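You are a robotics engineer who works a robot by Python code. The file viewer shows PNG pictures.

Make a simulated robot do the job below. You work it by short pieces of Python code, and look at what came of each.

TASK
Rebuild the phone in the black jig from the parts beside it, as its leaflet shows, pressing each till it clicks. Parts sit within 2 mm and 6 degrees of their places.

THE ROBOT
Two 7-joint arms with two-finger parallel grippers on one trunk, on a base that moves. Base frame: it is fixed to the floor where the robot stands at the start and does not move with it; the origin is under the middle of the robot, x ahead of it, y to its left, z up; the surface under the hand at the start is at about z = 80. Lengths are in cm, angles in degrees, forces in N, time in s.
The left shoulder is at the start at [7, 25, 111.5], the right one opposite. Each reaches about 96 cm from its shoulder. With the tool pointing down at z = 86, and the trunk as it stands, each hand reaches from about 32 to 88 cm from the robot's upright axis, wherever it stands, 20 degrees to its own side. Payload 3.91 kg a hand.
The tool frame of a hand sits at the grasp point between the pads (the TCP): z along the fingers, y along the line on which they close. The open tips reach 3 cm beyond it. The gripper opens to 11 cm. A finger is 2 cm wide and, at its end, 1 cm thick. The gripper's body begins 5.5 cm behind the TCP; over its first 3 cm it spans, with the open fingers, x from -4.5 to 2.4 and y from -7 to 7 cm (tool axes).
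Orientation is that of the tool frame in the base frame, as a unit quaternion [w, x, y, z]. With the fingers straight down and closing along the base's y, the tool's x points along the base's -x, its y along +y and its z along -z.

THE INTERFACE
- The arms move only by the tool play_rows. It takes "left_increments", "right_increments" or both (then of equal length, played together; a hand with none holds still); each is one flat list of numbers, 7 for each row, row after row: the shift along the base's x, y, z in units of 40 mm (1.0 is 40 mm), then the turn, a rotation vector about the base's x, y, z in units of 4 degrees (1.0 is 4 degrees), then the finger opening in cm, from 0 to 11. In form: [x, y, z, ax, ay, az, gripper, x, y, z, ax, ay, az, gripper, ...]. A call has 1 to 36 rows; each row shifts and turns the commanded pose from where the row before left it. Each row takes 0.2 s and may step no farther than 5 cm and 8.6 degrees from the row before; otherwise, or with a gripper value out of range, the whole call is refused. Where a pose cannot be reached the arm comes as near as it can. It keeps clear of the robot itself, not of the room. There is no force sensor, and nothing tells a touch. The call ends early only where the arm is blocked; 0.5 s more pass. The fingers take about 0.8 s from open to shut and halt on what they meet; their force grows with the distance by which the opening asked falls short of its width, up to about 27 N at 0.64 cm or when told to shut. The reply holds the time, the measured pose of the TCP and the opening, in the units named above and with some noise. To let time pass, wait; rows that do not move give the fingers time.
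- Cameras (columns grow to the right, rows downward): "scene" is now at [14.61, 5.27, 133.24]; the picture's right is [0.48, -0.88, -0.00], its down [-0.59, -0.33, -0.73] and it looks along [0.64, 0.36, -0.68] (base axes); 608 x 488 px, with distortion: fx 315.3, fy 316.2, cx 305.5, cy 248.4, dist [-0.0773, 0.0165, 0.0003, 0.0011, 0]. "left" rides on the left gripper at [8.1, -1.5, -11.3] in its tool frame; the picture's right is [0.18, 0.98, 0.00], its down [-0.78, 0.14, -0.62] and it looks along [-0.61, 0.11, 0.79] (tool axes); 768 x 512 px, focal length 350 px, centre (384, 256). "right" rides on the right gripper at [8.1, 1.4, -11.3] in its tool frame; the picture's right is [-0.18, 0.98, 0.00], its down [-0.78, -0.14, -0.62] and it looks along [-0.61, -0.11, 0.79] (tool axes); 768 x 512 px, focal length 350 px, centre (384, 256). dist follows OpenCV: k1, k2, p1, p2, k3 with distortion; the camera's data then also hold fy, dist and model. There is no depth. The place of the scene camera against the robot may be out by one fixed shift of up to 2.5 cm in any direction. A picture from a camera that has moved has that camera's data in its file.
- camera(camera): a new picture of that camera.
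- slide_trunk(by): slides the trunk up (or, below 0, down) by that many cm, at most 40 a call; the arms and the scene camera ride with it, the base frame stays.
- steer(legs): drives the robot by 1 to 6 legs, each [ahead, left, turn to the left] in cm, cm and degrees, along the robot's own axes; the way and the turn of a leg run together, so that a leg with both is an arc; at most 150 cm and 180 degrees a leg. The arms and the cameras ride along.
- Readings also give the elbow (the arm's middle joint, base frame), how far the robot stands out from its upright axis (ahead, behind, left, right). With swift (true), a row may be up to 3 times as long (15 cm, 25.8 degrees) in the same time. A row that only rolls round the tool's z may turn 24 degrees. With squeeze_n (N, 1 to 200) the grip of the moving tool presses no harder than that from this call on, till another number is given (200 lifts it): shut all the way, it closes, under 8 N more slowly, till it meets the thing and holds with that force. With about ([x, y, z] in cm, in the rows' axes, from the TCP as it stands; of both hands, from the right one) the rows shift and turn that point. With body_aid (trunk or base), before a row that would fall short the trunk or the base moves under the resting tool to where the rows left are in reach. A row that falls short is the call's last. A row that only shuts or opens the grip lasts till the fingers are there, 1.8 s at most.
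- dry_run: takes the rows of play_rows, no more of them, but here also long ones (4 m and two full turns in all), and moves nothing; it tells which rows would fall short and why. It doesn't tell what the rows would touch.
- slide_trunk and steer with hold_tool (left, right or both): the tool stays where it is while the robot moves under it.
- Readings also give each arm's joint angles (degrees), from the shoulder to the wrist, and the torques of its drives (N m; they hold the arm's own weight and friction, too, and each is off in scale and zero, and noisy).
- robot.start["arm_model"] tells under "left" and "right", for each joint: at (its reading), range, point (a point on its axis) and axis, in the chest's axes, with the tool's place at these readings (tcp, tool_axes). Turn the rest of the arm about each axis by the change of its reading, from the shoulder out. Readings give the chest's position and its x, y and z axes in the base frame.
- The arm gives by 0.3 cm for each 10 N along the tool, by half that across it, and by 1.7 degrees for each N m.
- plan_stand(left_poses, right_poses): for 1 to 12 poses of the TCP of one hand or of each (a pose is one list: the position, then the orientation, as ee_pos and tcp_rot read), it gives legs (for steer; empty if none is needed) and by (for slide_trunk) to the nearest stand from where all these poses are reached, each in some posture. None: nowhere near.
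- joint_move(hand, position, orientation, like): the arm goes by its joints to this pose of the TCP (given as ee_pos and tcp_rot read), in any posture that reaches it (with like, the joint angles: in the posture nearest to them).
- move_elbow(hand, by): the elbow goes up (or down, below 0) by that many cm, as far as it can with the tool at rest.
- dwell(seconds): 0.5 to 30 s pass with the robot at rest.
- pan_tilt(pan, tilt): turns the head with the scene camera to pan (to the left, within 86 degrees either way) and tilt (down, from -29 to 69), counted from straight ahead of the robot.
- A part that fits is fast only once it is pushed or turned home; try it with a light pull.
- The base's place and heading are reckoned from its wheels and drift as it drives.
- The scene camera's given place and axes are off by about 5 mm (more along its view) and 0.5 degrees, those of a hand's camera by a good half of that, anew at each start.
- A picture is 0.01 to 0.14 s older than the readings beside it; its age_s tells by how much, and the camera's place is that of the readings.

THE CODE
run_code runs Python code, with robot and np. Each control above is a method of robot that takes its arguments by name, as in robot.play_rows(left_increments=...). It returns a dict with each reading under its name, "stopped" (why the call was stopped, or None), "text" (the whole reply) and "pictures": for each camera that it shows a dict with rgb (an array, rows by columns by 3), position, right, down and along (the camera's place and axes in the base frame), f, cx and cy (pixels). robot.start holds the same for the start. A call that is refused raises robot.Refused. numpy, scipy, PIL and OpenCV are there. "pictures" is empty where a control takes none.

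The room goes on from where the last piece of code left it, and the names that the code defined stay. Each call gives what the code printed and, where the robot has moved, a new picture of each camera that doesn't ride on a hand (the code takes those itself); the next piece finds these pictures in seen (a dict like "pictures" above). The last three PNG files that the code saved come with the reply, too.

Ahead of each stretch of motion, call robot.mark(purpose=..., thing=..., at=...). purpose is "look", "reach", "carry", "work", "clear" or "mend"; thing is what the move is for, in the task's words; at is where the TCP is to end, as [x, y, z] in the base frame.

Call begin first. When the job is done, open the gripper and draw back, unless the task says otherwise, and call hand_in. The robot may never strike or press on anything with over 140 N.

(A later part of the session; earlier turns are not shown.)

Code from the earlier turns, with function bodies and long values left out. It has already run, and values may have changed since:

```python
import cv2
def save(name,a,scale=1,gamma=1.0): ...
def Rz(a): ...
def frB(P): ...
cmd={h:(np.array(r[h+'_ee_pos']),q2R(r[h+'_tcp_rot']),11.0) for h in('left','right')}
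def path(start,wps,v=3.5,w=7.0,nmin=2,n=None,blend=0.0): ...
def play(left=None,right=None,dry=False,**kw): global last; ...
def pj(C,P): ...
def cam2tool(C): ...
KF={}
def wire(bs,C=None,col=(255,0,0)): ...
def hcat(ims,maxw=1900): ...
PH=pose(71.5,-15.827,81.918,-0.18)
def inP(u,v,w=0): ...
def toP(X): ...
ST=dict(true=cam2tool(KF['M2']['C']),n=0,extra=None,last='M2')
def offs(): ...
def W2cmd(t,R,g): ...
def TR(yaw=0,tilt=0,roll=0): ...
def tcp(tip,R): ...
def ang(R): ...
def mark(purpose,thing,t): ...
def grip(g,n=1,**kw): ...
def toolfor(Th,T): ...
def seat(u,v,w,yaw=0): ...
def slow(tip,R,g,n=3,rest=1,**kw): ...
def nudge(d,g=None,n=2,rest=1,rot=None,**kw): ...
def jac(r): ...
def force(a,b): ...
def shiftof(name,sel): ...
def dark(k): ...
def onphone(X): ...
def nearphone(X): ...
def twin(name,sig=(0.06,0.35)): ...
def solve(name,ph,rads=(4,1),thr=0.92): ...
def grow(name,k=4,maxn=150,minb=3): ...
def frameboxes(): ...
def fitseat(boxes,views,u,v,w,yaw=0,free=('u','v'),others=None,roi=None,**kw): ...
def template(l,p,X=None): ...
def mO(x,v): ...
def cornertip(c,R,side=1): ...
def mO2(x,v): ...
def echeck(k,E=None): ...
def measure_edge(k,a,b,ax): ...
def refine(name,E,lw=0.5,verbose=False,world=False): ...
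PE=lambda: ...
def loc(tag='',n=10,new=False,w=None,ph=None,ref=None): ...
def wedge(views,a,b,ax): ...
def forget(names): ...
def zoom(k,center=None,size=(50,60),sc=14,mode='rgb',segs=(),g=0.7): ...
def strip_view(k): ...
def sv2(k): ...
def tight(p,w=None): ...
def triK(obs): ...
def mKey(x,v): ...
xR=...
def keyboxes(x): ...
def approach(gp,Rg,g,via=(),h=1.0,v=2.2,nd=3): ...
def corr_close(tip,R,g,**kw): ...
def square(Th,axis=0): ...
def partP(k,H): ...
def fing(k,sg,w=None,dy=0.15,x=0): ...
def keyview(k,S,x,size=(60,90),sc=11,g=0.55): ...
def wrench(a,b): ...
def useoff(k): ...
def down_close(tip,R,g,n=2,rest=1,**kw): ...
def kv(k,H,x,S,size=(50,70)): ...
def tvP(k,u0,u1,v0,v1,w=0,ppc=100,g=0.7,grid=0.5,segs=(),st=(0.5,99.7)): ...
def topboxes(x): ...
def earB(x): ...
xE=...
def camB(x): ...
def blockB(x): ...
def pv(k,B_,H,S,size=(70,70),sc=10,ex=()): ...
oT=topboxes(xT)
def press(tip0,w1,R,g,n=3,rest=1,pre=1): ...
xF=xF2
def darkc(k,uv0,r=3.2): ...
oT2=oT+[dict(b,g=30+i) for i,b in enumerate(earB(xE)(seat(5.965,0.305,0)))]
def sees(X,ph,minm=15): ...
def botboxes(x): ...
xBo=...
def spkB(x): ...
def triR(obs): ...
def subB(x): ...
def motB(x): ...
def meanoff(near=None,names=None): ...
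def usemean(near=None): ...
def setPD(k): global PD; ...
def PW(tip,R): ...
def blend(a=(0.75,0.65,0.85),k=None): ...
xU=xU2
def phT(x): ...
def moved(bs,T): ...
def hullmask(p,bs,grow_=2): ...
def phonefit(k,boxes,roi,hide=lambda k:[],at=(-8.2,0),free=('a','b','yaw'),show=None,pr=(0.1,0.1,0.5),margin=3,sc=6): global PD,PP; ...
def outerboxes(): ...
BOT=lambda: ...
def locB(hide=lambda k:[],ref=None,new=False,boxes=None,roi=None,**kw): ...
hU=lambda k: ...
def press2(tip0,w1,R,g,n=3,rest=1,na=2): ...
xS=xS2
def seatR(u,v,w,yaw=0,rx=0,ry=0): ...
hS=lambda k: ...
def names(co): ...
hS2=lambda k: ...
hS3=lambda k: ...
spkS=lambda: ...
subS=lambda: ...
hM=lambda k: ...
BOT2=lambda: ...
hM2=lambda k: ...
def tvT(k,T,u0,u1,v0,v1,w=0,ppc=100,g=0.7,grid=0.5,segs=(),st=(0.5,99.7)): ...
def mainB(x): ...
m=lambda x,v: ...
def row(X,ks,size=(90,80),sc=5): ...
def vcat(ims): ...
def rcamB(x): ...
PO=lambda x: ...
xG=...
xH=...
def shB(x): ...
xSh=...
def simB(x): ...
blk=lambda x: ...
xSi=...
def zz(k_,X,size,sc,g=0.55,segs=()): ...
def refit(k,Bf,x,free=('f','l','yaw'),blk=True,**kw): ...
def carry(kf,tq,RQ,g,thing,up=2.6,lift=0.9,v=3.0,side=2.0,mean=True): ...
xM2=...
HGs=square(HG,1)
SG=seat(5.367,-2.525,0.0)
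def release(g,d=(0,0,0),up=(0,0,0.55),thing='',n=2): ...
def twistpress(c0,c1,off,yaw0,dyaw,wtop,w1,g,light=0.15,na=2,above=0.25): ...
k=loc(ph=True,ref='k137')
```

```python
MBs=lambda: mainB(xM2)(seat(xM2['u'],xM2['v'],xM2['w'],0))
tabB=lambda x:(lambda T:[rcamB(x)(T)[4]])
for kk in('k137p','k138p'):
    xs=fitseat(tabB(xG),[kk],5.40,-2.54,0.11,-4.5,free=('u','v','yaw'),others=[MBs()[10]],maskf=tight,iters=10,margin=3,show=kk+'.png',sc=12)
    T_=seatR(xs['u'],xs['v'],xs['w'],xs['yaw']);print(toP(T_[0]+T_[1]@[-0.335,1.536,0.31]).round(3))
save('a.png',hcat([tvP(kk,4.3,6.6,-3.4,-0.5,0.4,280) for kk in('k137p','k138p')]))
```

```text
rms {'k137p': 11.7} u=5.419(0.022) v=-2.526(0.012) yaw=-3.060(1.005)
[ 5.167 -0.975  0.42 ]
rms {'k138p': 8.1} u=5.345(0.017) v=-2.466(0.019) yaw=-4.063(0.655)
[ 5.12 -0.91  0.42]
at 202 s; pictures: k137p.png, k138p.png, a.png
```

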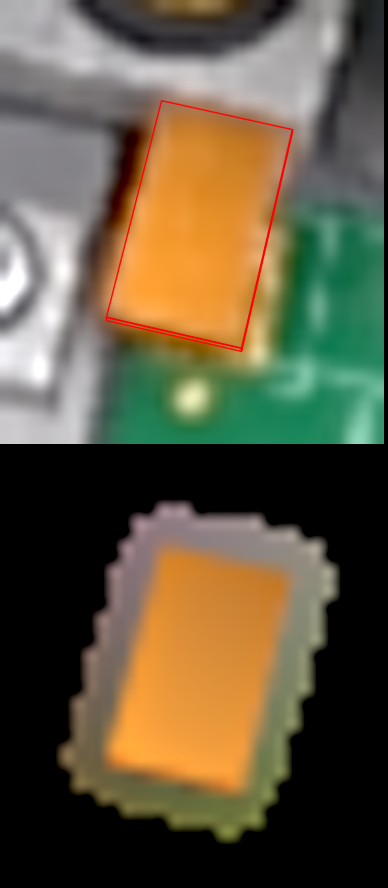

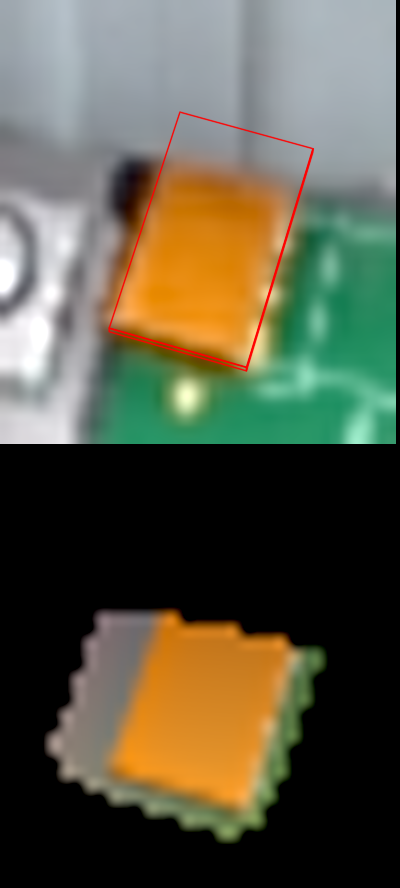

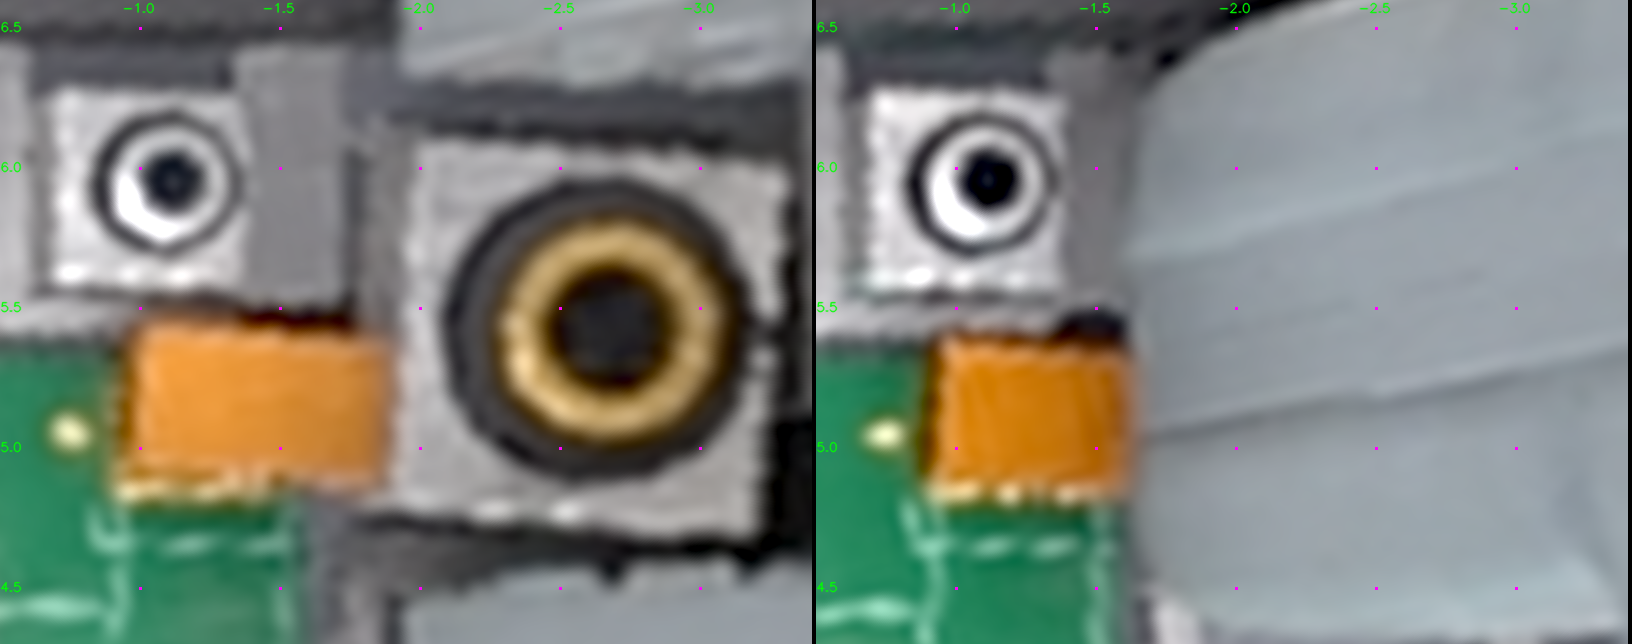

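```python
for i in range(82,91):
    kk='k%dp'%i
    if kk in KF and 'tip' in KF[kk]: print(kk,toP(KF[kk]['tip']).round(3),ang(KF[kk]['R']).round(1),KF[kk]['w'])
print(wrench('k137','k138'))
```

```text
k82p [-2.546 12.386 -0.721] [ 0.4  0.3 -0. ] 1.12
k83p [-2.583 12.414 -0.682] [0.4 0.2 0. ] 0.62
k84p [ 5.292 -0.939  0.554] [-0.   0.3  0. ] 0.62
k85p [ 5.253 -1.141  0.348] [0.  0.4 0. ] 0.62
k86p [ 5.277 -1.092  0.302] [-0.1  0.5  0.1] 0.62
k87p [ 5.223 -1.108  0.726] [0.  0.3 0.2] 1.1
k88p [ 5.263 -1.15   0.419] [-0.4 -0.1 -0.1] 0.02
k89p [5.659 0.305 2.028] [-1.6 -0.2  0.1] 3.69
[-1.36  2.49  7.12 -0.35  0.07  0.01]
at 202 s; pictures: none, as the robot has not moved
```

```python
useoff('k137p')
R1=PH[1]@TR(-90);t1=inP(5.2,-2.2,1.6)
mark('clear','big rear camera',tcp(t1,R1))
c=cmd['left'];Rc=PH[1]@TR(-87.2);P0=W2cmd(tcp(inP(5.36,-2.5,0.9),Rc),Rc,0.2);P1=W2cmd(tcp(t1,R1),R1,1.8)
play(path(c,[P0],n=2)+path(P0,[P1],n=2))
k=loc(ph=True)
xs=fitseat(rcamB(xG),[k],5.37,-2.53,0.02,-1,free=('u','v','w','yaw'),others=[],maskf=tight,show='b.png',sc=8,iters=10,margin=1)
save('a.png',hcat([tvP(kk,4.3,6.6,-3.4,-0.5,0.4,280) for kk in('k137p',k)]))
```

```text
Traceback (most recent call last):
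  File "code226", line 6, in <module>
    k=loc(ph=True)
  File "code55", line 28, in loc
    addKF(name,last['left_width'] if w is None else w,ST['extra'])
    ~~~~~^^^^^^^^^^^^^^^^^^^^^^^^^^^^^^^^^^^^^^^^^^^^^^^^^^^^^^^^^
  File "code24", line 29, in addKF
    p=V[name]; t,R=prior_of(p)
                   ~~~~~~~~^^^
  File "code24", line 8, in prior_of
    R1=B.T@Rc(p).T@Rn; t1=toB(p['position'])-R1@CAMNOM
           ~~^^^
TypeError: 'numpy.ndarray' object is not callable
at 203 s; pictures: scene
```

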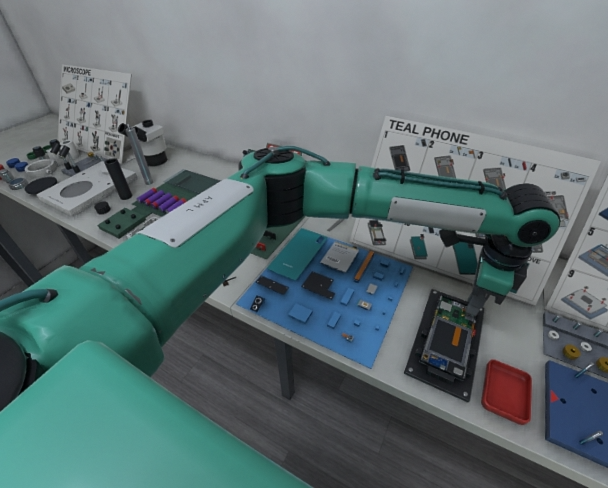

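```python
def Rc(p):
    M=np.array([p['right'],p['down'],p['along']],float)
    U,S,Vt=np.linalg.svd(M); return U@Vt
ST['n']-=1
k=loc(ph=True)
xs=fitseat(rcamB(xG),[k],5.37,-2.53,0.02,-1,free=('u','v','w','yaw'),others=[],maskf=tight,show='b.png',sc=8,iters=10,margin=1)
save('a.png',hcat([tvP(kk,4.3,6.6,-3.4,-0.5,0.4,280) for kk in('k137p',k)]))
```

```text
k139 t 203.1 n 22 chi 1.01 tip [ 76.762 -18.239  83.541] ypr [-90.91  -0.    -0.  ] true-cmd [ 0.235 -0.504  0.195] vs prior [ 0.03  0.03 -0.02] w 1.78 F 
   phone: n 197 78 chi 1.26 tip in P [ 5.277 -2.255  1.628] ypr [-9.035e+01  1.700e-01 -7.000e-02] | frame shift [ 0.017 -0.083 -0.005] rot [ 0.17 -0.07 -0.56] rise at tip -0.006
rms {'k139p': 4.9} u=5.363(0.002) v=-2.506(0.009) w=0.047(0.016) yaw=-4.107(0.234)
at 203 s; pictures: b.png, a.png
```

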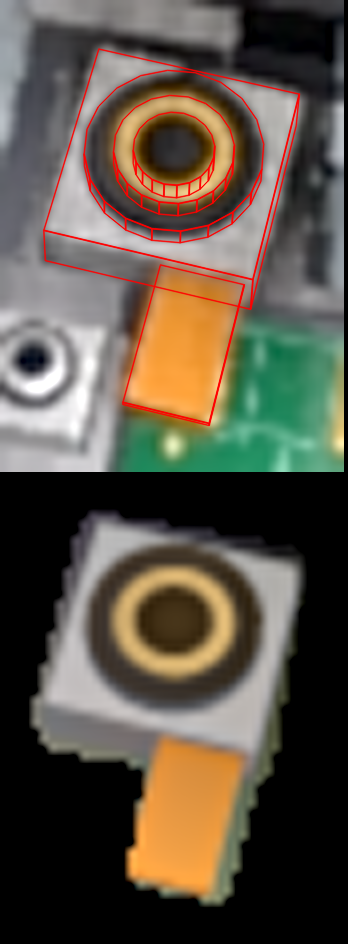

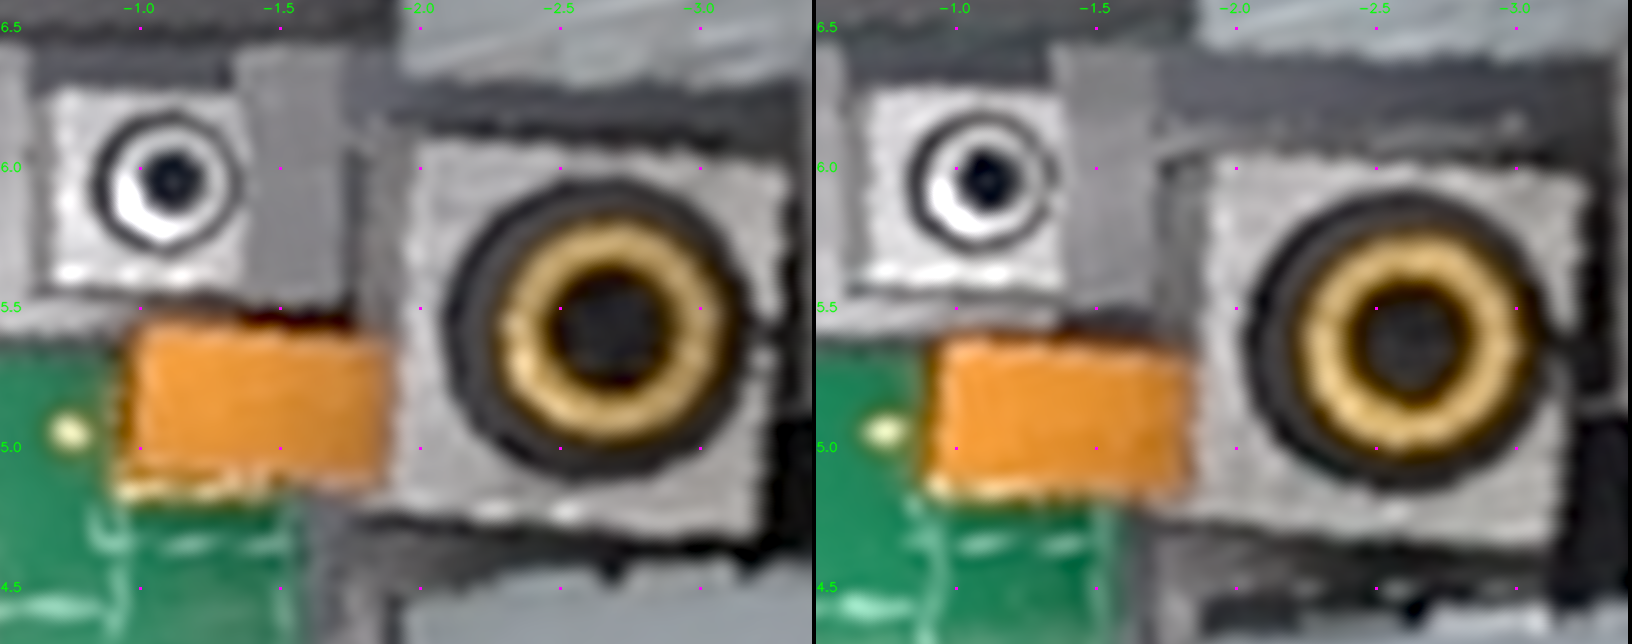

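```python
for i in range(68,121):
    kk='k%dp'%i
    if kk in KF and 'tip' in KF[kk] and abs(toP(KF[kk]['tip'])[1])<4: print(kk,toP(KF[kk]['tip']).round(2),ang(KF[kk]['R']).round(1),KF[kk]['w'])
import linecache
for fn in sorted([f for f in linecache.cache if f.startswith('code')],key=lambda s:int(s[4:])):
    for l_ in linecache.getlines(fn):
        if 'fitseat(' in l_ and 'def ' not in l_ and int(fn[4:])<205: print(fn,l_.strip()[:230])
```

```text
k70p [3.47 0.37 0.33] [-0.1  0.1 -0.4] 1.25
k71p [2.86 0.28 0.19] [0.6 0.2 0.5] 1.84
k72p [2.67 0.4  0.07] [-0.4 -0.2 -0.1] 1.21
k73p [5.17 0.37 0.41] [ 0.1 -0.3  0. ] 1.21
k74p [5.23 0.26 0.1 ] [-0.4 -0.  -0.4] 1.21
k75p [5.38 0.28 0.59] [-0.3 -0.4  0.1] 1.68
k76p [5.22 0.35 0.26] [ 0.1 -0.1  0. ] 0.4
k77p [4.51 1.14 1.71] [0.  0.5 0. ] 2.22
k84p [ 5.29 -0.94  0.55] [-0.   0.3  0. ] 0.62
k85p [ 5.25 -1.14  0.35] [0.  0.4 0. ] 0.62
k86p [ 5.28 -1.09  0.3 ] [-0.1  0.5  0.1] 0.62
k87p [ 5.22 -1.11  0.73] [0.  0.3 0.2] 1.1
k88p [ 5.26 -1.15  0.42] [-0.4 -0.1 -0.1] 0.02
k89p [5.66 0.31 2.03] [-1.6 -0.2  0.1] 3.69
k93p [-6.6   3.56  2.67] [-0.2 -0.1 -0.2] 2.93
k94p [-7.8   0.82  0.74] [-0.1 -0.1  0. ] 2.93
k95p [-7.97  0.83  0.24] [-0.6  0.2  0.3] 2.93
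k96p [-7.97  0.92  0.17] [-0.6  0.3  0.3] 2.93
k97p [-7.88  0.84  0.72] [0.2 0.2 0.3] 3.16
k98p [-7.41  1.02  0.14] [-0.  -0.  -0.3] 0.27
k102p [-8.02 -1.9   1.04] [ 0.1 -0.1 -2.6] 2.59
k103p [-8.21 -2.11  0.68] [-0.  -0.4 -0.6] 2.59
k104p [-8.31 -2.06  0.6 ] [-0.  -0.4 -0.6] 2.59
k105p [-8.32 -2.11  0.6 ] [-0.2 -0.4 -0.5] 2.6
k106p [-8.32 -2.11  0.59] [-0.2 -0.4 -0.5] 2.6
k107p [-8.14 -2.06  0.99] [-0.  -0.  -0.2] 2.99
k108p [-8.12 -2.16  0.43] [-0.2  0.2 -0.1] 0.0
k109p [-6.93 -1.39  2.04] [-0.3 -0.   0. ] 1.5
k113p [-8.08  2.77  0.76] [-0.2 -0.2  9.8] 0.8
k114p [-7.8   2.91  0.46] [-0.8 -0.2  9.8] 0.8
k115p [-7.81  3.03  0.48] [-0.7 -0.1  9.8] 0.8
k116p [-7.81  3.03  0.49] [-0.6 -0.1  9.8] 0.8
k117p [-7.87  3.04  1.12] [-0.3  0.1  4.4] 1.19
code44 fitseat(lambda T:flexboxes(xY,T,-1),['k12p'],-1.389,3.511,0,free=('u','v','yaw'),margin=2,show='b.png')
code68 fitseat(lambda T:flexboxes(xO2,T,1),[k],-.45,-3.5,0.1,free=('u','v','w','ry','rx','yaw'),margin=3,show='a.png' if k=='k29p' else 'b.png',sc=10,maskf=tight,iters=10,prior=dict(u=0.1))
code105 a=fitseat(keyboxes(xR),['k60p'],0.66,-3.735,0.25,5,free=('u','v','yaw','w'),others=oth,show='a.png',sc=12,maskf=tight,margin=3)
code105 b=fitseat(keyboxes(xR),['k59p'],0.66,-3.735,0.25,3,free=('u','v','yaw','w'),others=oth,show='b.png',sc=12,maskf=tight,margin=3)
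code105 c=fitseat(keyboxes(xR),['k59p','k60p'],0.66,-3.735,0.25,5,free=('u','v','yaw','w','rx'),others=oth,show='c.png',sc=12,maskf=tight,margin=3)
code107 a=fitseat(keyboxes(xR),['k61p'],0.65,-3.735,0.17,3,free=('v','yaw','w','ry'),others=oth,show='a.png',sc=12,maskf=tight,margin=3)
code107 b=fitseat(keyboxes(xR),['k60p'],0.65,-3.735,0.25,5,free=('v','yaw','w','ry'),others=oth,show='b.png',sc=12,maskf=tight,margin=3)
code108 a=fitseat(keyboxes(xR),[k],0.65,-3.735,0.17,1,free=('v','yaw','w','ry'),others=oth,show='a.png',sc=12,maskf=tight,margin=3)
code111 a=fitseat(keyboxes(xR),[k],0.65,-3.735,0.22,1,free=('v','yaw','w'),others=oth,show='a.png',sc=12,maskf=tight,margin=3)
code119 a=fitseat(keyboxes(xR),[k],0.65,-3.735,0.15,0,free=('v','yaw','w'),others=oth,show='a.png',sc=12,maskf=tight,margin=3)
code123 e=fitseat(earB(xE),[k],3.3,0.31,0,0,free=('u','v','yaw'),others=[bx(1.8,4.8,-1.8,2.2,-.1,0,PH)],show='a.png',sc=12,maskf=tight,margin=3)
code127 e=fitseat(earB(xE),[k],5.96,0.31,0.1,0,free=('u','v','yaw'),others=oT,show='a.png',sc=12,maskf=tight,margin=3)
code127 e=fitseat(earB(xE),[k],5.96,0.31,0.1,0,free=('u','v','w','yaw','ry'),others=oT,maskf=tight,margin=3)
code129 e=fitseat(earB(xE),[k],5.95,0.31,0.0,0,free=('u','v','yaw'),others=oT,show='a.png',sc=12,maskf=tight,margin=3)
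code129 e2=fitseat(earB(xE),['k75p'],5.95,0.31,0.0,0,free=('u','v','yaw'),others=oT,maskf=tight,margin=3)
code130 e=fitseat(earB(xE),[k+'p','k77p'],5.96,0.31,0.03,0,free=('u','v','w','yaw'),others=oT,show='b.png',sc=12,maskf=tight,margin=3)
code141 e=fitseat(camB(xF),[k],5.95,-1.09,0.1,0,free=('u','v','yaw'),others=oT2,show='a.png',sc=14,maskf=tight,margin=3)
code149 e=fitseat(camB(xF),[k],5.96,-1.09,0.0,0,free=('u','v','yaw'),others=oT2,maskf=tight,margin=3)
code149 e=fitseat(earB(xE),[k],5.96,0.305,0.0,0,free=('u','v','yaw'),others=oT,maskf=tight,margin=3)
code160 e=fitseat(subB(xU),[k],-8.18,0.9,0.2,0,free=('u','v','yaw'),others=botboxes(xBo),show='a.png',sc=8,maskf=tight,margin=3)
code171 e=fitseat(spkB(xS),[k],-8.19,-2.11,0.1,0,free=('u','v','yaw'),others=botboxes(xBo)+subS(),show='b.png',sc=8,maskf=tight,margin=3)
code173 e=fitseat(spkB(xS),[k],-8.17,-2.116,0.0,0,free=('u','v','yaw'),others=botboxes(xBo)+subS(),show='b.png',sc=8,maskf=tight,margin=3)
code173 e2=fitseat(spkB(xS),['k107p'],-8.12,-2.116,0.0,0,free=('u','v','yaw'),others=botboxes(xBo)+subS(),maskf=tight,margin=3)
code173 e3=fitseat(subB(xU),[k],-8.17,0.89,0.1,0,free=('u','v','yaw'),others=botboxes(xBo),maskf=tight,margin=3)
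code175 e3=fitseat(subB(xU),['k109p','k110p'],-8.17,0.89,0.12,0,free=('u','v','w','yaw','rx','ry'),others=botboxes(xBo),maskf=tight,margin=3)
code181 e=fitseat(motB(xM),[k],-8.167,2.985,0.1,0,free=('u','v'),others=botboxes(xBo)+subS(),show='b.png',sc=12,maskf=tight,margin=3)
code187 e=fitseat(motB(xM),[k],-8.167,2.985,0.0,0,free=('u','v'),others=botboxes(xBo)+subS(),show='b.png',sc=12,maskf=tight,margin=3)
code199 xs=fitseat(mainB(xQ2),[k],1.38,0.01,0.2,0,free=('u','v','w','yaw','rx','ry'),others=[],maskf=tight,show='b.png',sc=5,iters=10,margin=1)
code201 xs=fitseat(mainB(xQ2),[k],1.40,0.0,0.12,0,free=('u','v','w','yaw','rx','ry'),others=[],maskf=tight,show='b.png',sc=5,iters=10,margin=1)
at 203 s; pictures: none, as the robot has not moved
```

```python
print('ear');
for kk,w_ in(('k75p',0.1),('k77p',0.0),('k127p',0.0),('k133p',0.0),('k139p',0)): fitseat(earB(xE),[kk],5.96,0.31,w_,0,free=('u','v','yaw'),others=oT,maskf=tight,margin=3)
print('fcam')
for kk,w_ in(('k87p',0.1),('k89p',0.0),('k127p',0.0),('k133p',0.0),('k139p',0)): fitseat(camB(xF),[kk],5.95,-1.09,w_,0,free=('u','v','yaw'),others=oT2,maskf=tight,margin=3)
print('sub')
for kk,w_ in(('k97p',0.2),('k109p',0.1),('k117p',0.1)): fitseat(subB(xU),[kk],-8.18,0.9,w_,0,free=('u','v','yaw'),others=botboxes(xBo),maskf=tight,margin=3)
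print('spk')
for kk,w_ in(('k107p',0.1),('k109p',0.0),('k117p',0.0)): fitseat(spkB(xS),[kk],-8.17,-2.116,w_,0,free=('u','v','yaw'),others=botboxes(xBo)+subS(),maskf=tight,margin=3)
print('red')
oth=frameboxes()
for kk in('k59p','k60p','k61p','k62p','k63p','k64p','k65p','k66p','k67p','k70p','k85p'):
    if kk in KF:
        print(toP(KF[kk]['tip']).round(2),end=' ')
        try: fitseat(keyboxes(xR),[kk],0.65,-3.735,0.17,1,free=('v','yaw','w'),others=oth,maskf=tight,margin=3)
        except Exception as e: print(e)
```

```text
ear
rms {'k75p': 5.1} u=5.929(0.001) v=0.326(0.002) yaw=-0.132(0.189)
rms {'k77p': 7.2} u=5.965(0.002) v=0.305(0.003) yaw=-0.686(0.320)
rms {'k127p': 4.9} u=5.973(0.002) v=0.300(0.003) yaw=0.070(0.208)
rms {'k133p': 5.9} u=5.938(0.001) v=0.293(0.001) yaw=0.131(0.114)
rms {'k139p': 5.4} u=5.941(0.001) v=0.293(0.001) yaw=0.243(0.102)
fcam
rms {'k87p': 5.9} u=5.973(0.003) v=-1.124(0.003) yaw=-0.433(0.560)
rms {'k89p': 10.5} u=5.953(0.003) v=-1.090(0.002) yaw=-0.752(0.634)
rms {'k127p': 8.2} u=5.972(0.003) v=-1.092(0.003) yaw=-1.042(0.589)
rms {'k133p': 9.6} u=5.943(0.002) v=-1.092(0.002) yaw=0.121(0.544)
rms {'k139p': 7.1} u=5.946(0.002) v=-1.096(0.002) yaw=-1.067(0.481)
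sub
rms {'k97p': 13.0} u=-8.155(0.003) v=0.871(0.003) yaw=1.138(0.129)
rms {'k109p': 12.7} u=-8.162(0.003) v=0.905(0.003) yaw=1.170(0.141)
rms {'k117p': 11.0} u=-8.152(0.004) v=0.898(0.003) yaw=1.515(0.215)
spk
rms {'k107p': 6.4} u=-8.135(0.001) v=-2.134(0.001) yaw=0.234(0.084)
rms {'k109p': 6.2} u=-8.163(0.001) v=-2.126(0.001) yaw=0.123(0.067)
rms {'k117p': 4.8} u=-8.166(0.001) v=-2.125(0.001) yaw=0.186(0.048)
red
[ 0.96 -3.64  0.6 ] rms {'k59p': 6.7} v=-3.775(0.015) yaw=-1.500(1.273) w=0.320(0.015)
[ 1.7  -0.07  1.06] rms {'k60p': 5.8} v=-3.732(0.005) yaw=4.600(0.477) w=0.298(0.015)
[ 1.56 -0.06  0.76] rms {'k61p': 6.6} v=-3.732(0.005) yaw=3.213(0.406) w=0.216(0.015)
[ 1.74 -0.12  1.5 ] rms {'k62p': 5.8} v=-3.754(0.005) yaw=3.672(0.346) w=0.235(0.015)
[ 1.2  -3.6   0.73] rms {'k63p': 5.9} v=-3.739(0.007) yaw=1.815(0.473) w=0.223(0.014)
[ 1.19 -3.75  0.59] rms {'k64p': 6.6} v=-3.801(0.034) yaw=-1.153(3.171) w=0.261(0.021)
[1.45 0.15 1.03] rms {'k65p': 7.3} v=-3.808(0.010) yaw=-1.220(0.874) w=0.165(0.022)
[1.5  0.08 0.72] rms {'k66p': 7.5} v=-3.773(0.009) yaw=-1.546(0.779) w=0.193(0.019)
[2.14 0.86 2.12] rms {'k67p': 9.2} v=-3.766(0.003) yaw=0.555(0.355) w=0.141(0.011)
[3.47 0.37 0.33] rms {'k70p': 6.7} v=-3.774(0.004) yaw=0.368(0.200) w=0.079(0.013)
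[ 5.25 -1.14  0.35] rms {'k85p': 8.2} v=-3.761(0.003) yaw=0.714(0.226) w=0.182(0.012)
at 203 s; pictures: none, as the robot has not moved
```

```python
ims=[]
for kk in('k97p','k109p','k117p'):
    ims.append(tvP(kk,-9.5,-6.6,-1.0,2.8,0.17,160,grid=0.5))
save('a.png',hcat(ims))
def edgeline(kk,u,v0,v1,w,half=0.15,ch=None,along='v'):
    p=KF[kk];ts=np.linspace(v0,v1,40);s=np.linspace(-half,half,31);o=[]
    img=p['rgb'].astype(np.float32);img=img.mean(2) if ch is None else img@np.array(ch,np.float32)
    for t in ts:
        P=np.array([inP(u+a,t,w) if along=='v' else inP(t,u+a,w) for a in s]);uv=pj(p['C'],P).astype(np.float32)
        I=cv2.remap(img,uv[None,:,0],uv[None,:,1],cv2.INTER_CUBIC)[0];g=np.abs(np.diff(I))**2;o.append(((s[1:]+s[:-1])/2*g).sum()/g.sum())
    a=np.polyfit(ts,o,1);return round(float(np.degrees(a[0])*(-1 if along=='v' else 1)),2),round(float(u+np.mean(o)),3)
print(xU)
for kk in('k127p','k129p','k133p','k139p'):
    print(kk,'board near edge',edgeline(kk,1.41,-2.7,2.7,0.27 if kk=='k127p' else 0.17,0.12,(-1,2,-1)),'dark rect far edge',edgeline(kk,0.62,-0.6,2.3,0,0.3))
```

```text
{'f': 78.62758927737175, 'l': 0.7007755294471859, 'z': 81.09, 'yaw': -0.35166999865778686, 'A': 1.9815014312251091, 'Bw': 2.955, 'H': 0.08617961016050066, 'c0': 0.4167727194588401, 'c1': 0.8497587937752866, 'cv0': 0.0704502738877163, 'cv1': 1.2754425658005974, 'ch': 0.015000159543431698, 'u0': -1.051305215418658, 'u1': -0.35875103238967926, 'uv0': -1.2842888269945218, 'uv1': -0.4919942144105226, 'uh': 0.20899184098919485, 'pf': -0.03488014113131156, 'pl': 0.007841718725470615, 'pL': 1.4092253493494267, 'pW': 2.1818970235958806}
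k127p board near edge (-0.12, 1.379) dark rect far edge (-0.23, 0.784)
k129p board near edge (-0.08, 1.375) dark rect far edge (-0.12, 0.785)
k133p board near edge (-0.11, 1.382) dark rect far edge (-0.23, 0.785)
k139p board near edge (-0.15, 1.387) dark rect far edge (-0.05, 0.784)
at 203 s; pictures: a.png
```

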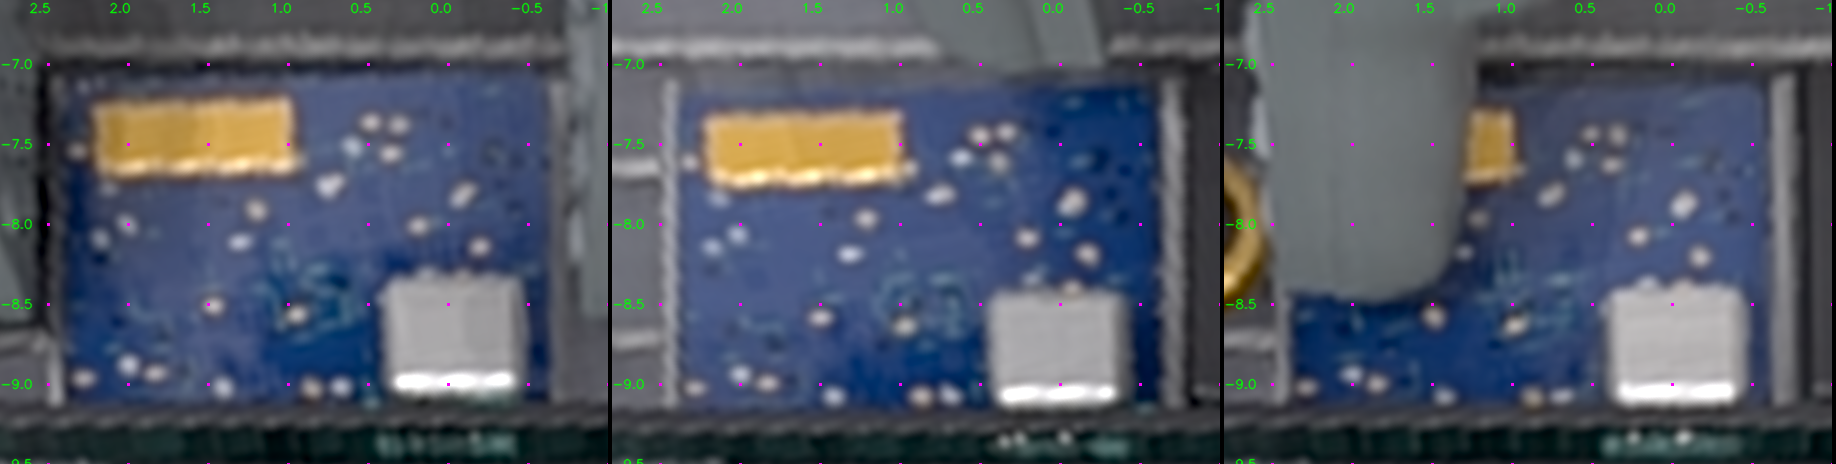

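```python
Rt=PH[1]@TR(-90);t1=inP(5.66,-2.42,0.29)
mark('work','big rear camera',tcp(t1,Rt))
blend()
c=cmd['left'];P0=W2cmd(tcp(inP(5.66,-2.42,0.9),Rt),Rt,2.55);P1=W2cmd(tcp(t1,Rt),Rt,2.55)
play([(a,b,2.55) for a,b,_ in path(c,[P0],n=2)]+path(P0,[P1],n=3)+[P1])
k=loc(ph=True,ref='k139');print(fing(k,1,dy=0),fing(k,-1,dy=0))
save('a.png',zoom(k,center=SG[0],size=(130,110),sc=8))
```

```text
k140 t 204.7 n 19 chi 0.91 tip [ 77.146 -18.364  82.198] ypr [-9.091e+01  3.000e-02 -4.000e-02] true-cmd [ 0.234 -0.434  0.189] vs prior [ 0.02 -0.02  0.01] w 2.61 F [ 0.   0.  -0.6]
   phone: n 184 84 chi 1.09 tip in P [ 5.655 -2.376  0.304] ypr [-9.034e+01  1.100e-01 -9.000e-02] | frame shift [ 0.023 -0.086 -0.025] rot [ 0.08 -0.05 -0.57] rise at tip -0.024
[ 6.96  -2.38   0.302] [ 4.35  -2.373  0.306]
at 205 s; pictures: scene, a.png
```

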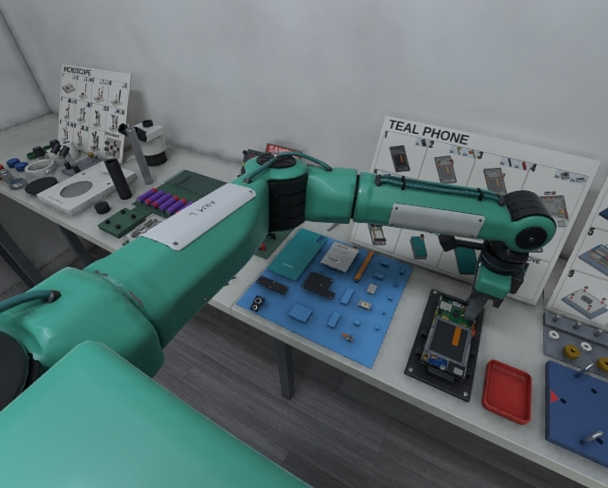

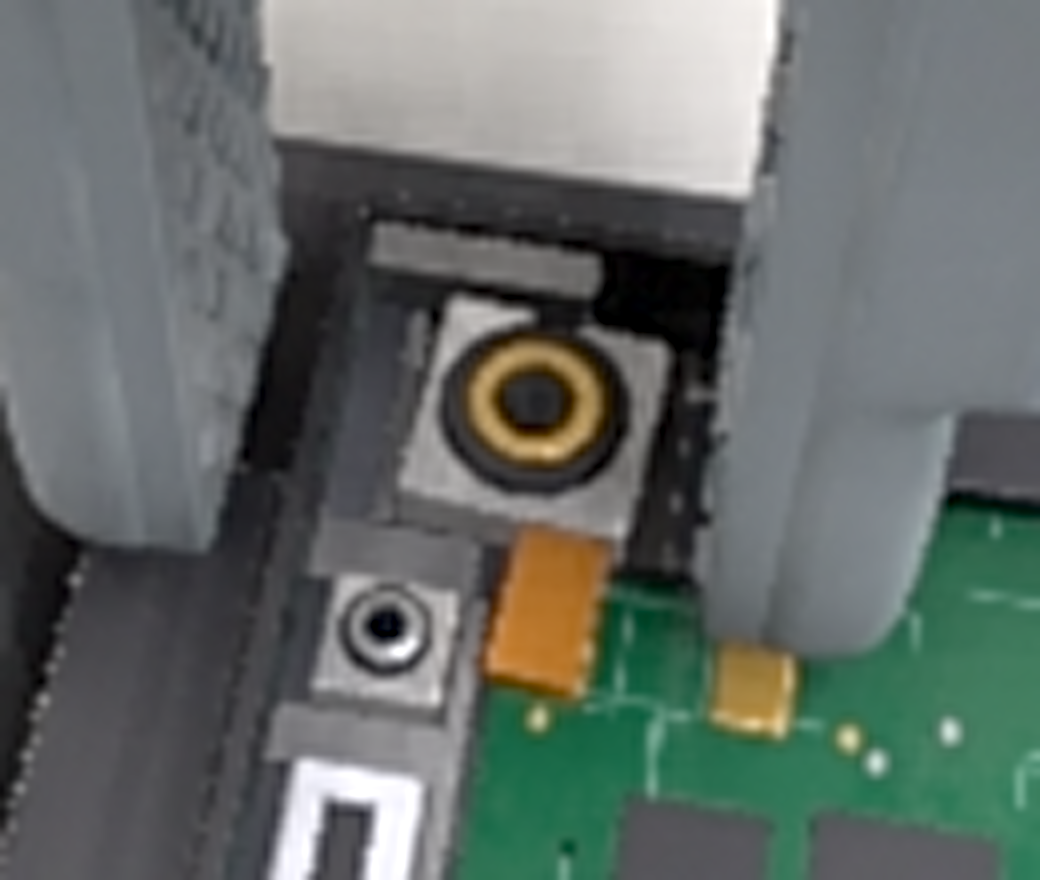

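```python
xs=fitseat(rcamB(xG),[k],5.37,-2.53,0.02,-4,free=('u','v','w','yaw'),others=[],maskf=tight,iters=10,margin=1)
grip(1.5,squeeze_n=8)
k=loc(ph=True,ref='k139');print(fing(k,1,dy=0),fing(k,-1,dy=0))
xs=fitseat(rcamB(xG),[k],5.37,-2.53,0.02,-2,free=('u','v','w','yaw'),others=[],maskf=tight,iters=10,margin=1)
save('a.png',hcat([tvP(kk,4.3,7,-3.4,-0.5,0.4,280) for kk in('k140p',k)]))
```

```text
rms {'k140p': 5.8} u=5.360(0.002) v=-2.523(0.009) w=0.022(0.015) yaw=-4.200(0.193)
k141 t 209.9 n 17 chi 0.80 tip [ 77.145 -18.343  82.182] ypr [-9.094e+01  2.600e-01  6.000e-02] true-cmd [ 0.228 -0.4    0.173] vs prior [ 0.04  0.03 -0.06] w 1.88 F [ 0.8  0.1 -0.5]
   phone: n 198 85 chi 1.05 tip in P [ 5.683 -2.408  0.287] ypr [-9.065e+01  4.100e-01  1.000e-02] | frame shift [-0.018 -0.062 -0.022] rot [ 0.14 -0.05 -0.28] rise at tip -0.023
[ 6.623 -2.415  0.287] [ 4.743 -2.4    0.287]
rms {'k141p': 5.4} u=5.375(0.002) v=-2.556(0.010) w=-0.040(0.016) yaw=-3.365(0.276)
at 210 s; pictures: scene, a.png
```

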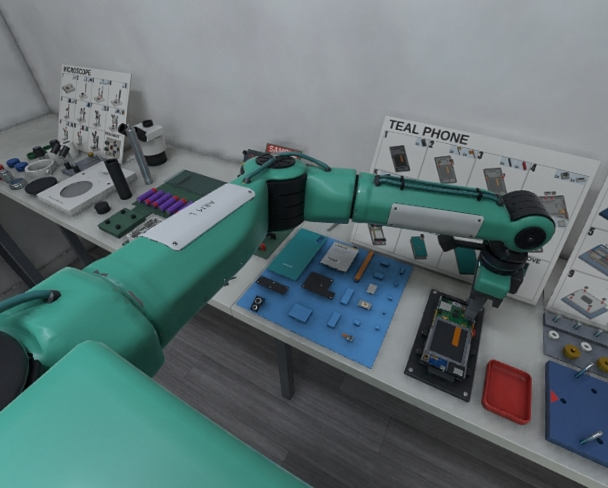

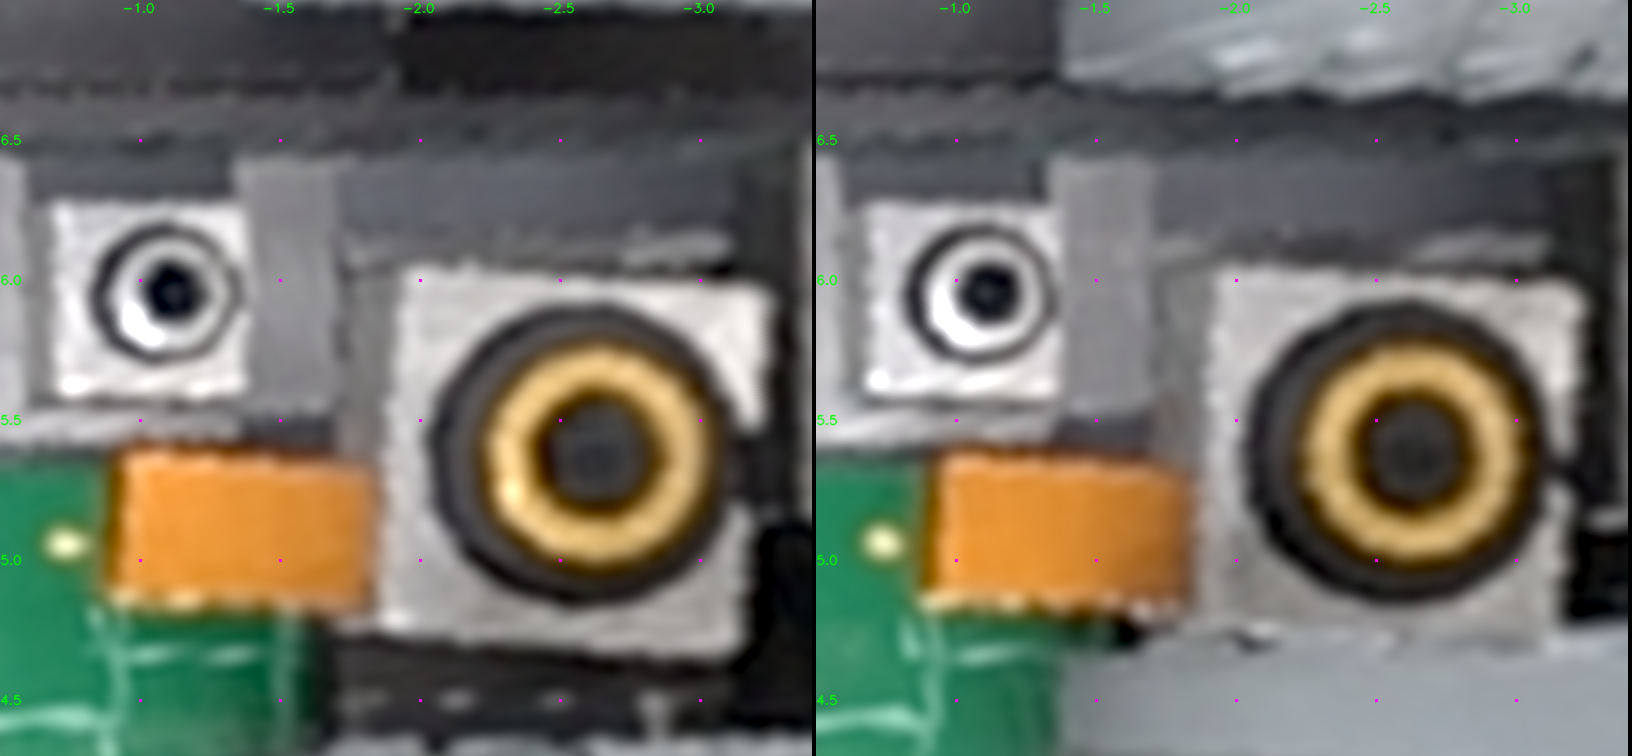

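```python
setPD('k141');TH=PO(xH);Rg=TR(-90+xH['yaw']);gH=TH[0]+TH[1]@[0,-0.3,0.21]
t0=KF['k141']['tip'];R0=KF['k141']['R'];useoff('k141')
c=cmd['left'];Pa=(c[0],c[1],2.4);P0=W2cmd(tcp(t0+[0,0,1.1],R0),R0,2.4)
mark('reach','small rear camera',tcp(gH,Rg))
useoff('k131')
P1=W2cmd(tcp(t0+[-1.3,1.5,2.2],R0),R0,2.2);P2=W2cmd(tcp(gH+[1.3,-1.5,2.2],Rg),Rg,1.8);P3=W2cmd(tcp(gH+[0,0,0.9],Rg),Rg,1.8)
ps=[Pa,Pa]+path(Pa,[P0],n=2)+path(P0,[P1,P2,P3],v=3.0)
play(ps+[ps[-1]],squeeze_n=200)
k=loc(ph=False);p=KF[k]
y=refit(k,rcamB,xH,show='b.png',sc=8);T_=PO(y);print('tip in part',(T_[1].T@(p['tip']-T_[0])).round(3),ang(T_[1].T@p['R']).round(2))
```

```text
k142 t 213.5 n 50 chi 1.18 tip [61.159 -0.175 82.212] ypr [-89.48   0.19  -0.21] true-cmd [ 0.2   -0.634  0.284] vs prior [ 0.1  -0.11 -0.02] w 1.79 F 
rms {'k142': 8.6} f=61.206(0.002) l=0.260(0.003) yaw=-0.030(0.238)
tip in part [-0.047 -0.435  1.122] [-89.45   0.19  -0.21]
at 213 s; pictures: scene, b.png
```

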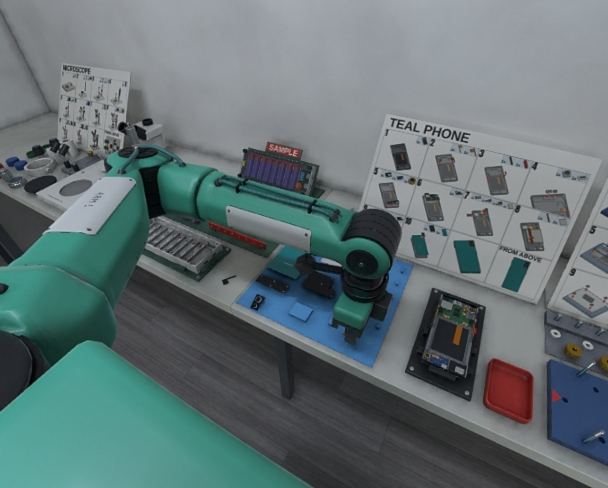

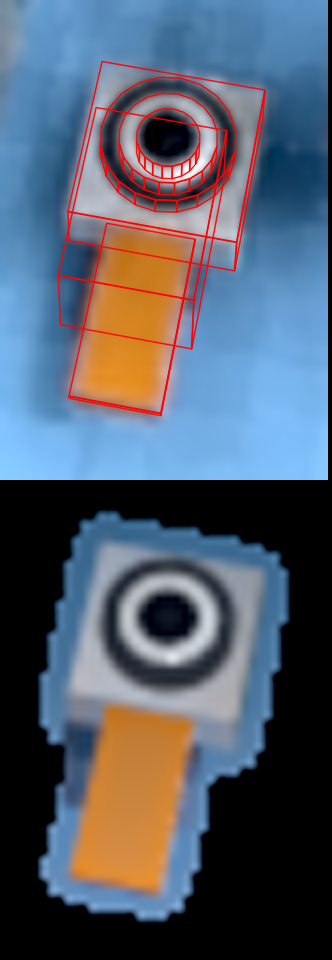

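```python
Rg=TR(-89.9);blend();slow(gH+[0,0,0.01],Rg,1.5,n=3,rest=1)
k=loc(ph=False);p=KF[k]
y=refit(k,rcamB,xH,show='b.png',sc=8);T_=PO(y);print('tip in part',(T_[1].T@(p['tip']-T_[0])).round(3),ang(T_[1].T@p['R']).round(2))
```

```text
k143 t 214.4 n 43 chi 1.49 tip [6.1237e+01 6.0000e-03 8.1185e+01] ypr [-8.993e+01  1.000e-02  5.000e-02] true-cmd [ 0.225 -0.555  0.148] vs prior [ 0.08 -0.18  0.01] w 1.5 F 
rms {'k143': 8.4} f=61.210(0.003) l=0.259(0.003) yaw=-0.077(0.266)
tip in part [ 0.027 -0.253  0.095] [-8.985e+01  1.000e-02  5.000e-02]
at 214 s; pictures: scene, b.png
```

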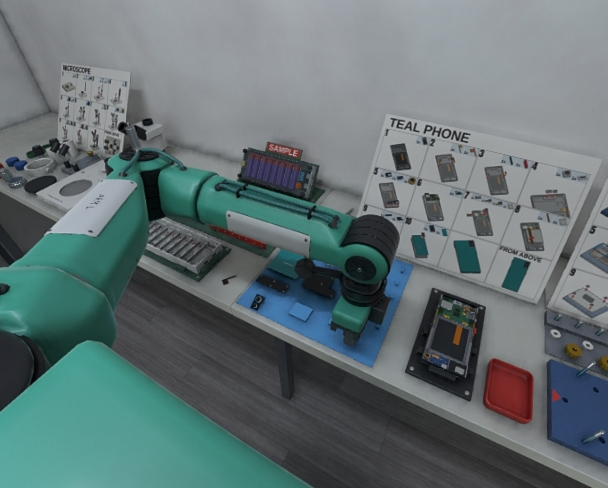

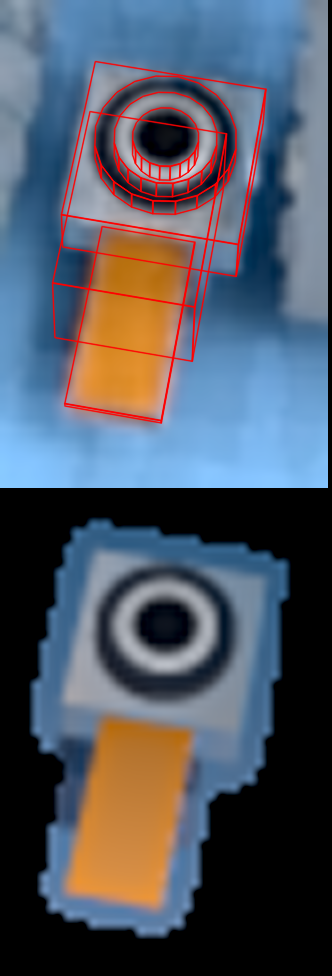

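```python
c=cmd['left'];p_=c[0]+frB(np.array([-0.02,0,0.085]))
play([(p_,c[1],1.5),(p_,c[1],1.5),(p_,c[1],0.4)],squeeze_n=12)
k=loc(ph=False);p=KF[k]
y=refit(k,rcamB,xH,free=('f','l','z','yaw'),show='b.png',sc=8);T_=PO(y);print('tip in part',(T_[1].T@(p['tip']-T_[0])).round(3),ang(T_[1].T@p['R']).round(2))
y=refit(k,rcamB,xH,free=('f','l','yaw'));T_=PO(y);print('tip in part',(T_[1].T@(p['tip']-T_[0])).round(3),ang(T_[1].T@p['R']).round(2))
```

```text
k144 t 215.8 n 50 chi 1.17 tip [6.1208e+01 7.4000e-02 8.1364e+01] ypr [-89.96  -0.45   0.15] true-cmd [ 0.21  -0.512  0.242] vs prior [ 0.11 -0.14  0.06] w 0.89 F 
rms {'k144': 6.6} f=61.210(0.004) l=0.215(0.011) z=81.087(0.019) yaw=-0.436(0.279)
tip in part [-0.001 -0.141  0.277] [-89.53  -0.45   0.15]
rms {'k144': 6.6} f=61.208(0.004) l=0.216(0.004) yaw=-0.591(0.280)
tip in part [ 0.001 -0.142  0.274] [-89.37  -0.45   0.15]
at 216 s; pictures: scene, b.png
```

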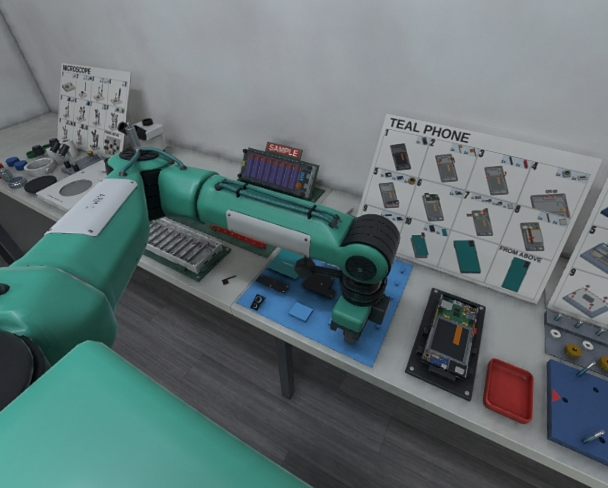

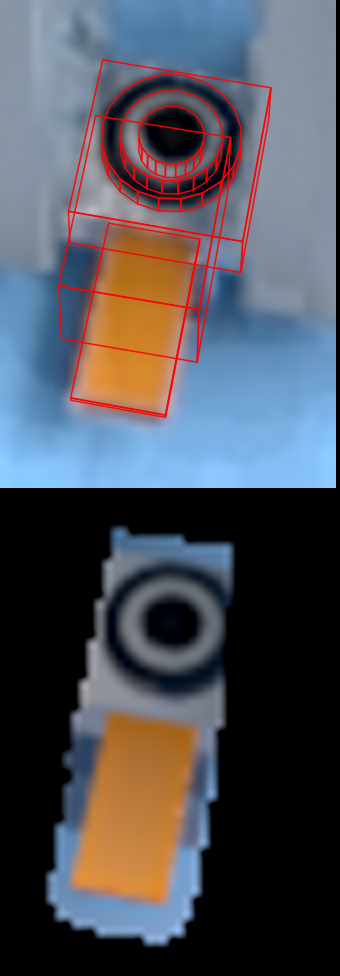

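```python
for kk,x_ in(('k142',xH),('k143',xH),('k144',xH),('k130',xG),('k131',xG),('k132',xG)):
    y=refit(kk,rcamB,x_,free=('f','l','z','yaw'),iters=14,margin=1)
    y2=refit(kk,shB,xSh,verbose=False) if kk in('k130','k131','k132') else None
    y3=refit(kk,simB,xSi,verbose=False);print('     sim',[round(y3[a]-xSi[a],3) for a in('f','l','yaw')])
save('a.png',hcat([zoom(kk,center=TH[0]+[0,0.4,0],size=(50,80),sc=14) for kk in('k143','k144')]))
```

```text
rms {'k142': 7.4} f=61.208(0.002) l=0.249(0.007) z=81.068(0.014) yaw=0.401(0.249)
     sim [0.004, 0.005, -0.145]
rms {'k143': 6.8} f=61.211(0.003) l=0.255(0.009) z=81.084(0.015) yaw=0.083(0.249)
     sim [0.004, 0.004, -0.124]
rms {'k144': 5.8} f=61.206(0.004) l=0.217(0.010) z=81.094(0.019) yaw=-0.758(0.266)
     sim [0.0, 0.002, -0.146]
rms {'k130': 8.0} f=65.178(0.002) l=0.349(0.008) z=81.138(0.015) yaw=-0.057(0.224)
     sim [0.004, 0.005, 0.094]
rms {'k131': 6.8} f=65.185(0.002) l=0.311(0.007) z=81.066(0.011) yaw=0.275(0.217)
     sim [0.002, 0.005, 0.095]
rms {'k132': 6.1} f=65.106(0.003) l=0.301(0.011) z=81.115(0.020) yaw=1.568(0.271)
     sim [0.009, 0.009, -0.21]
at 216 s; pictures: a.png
```

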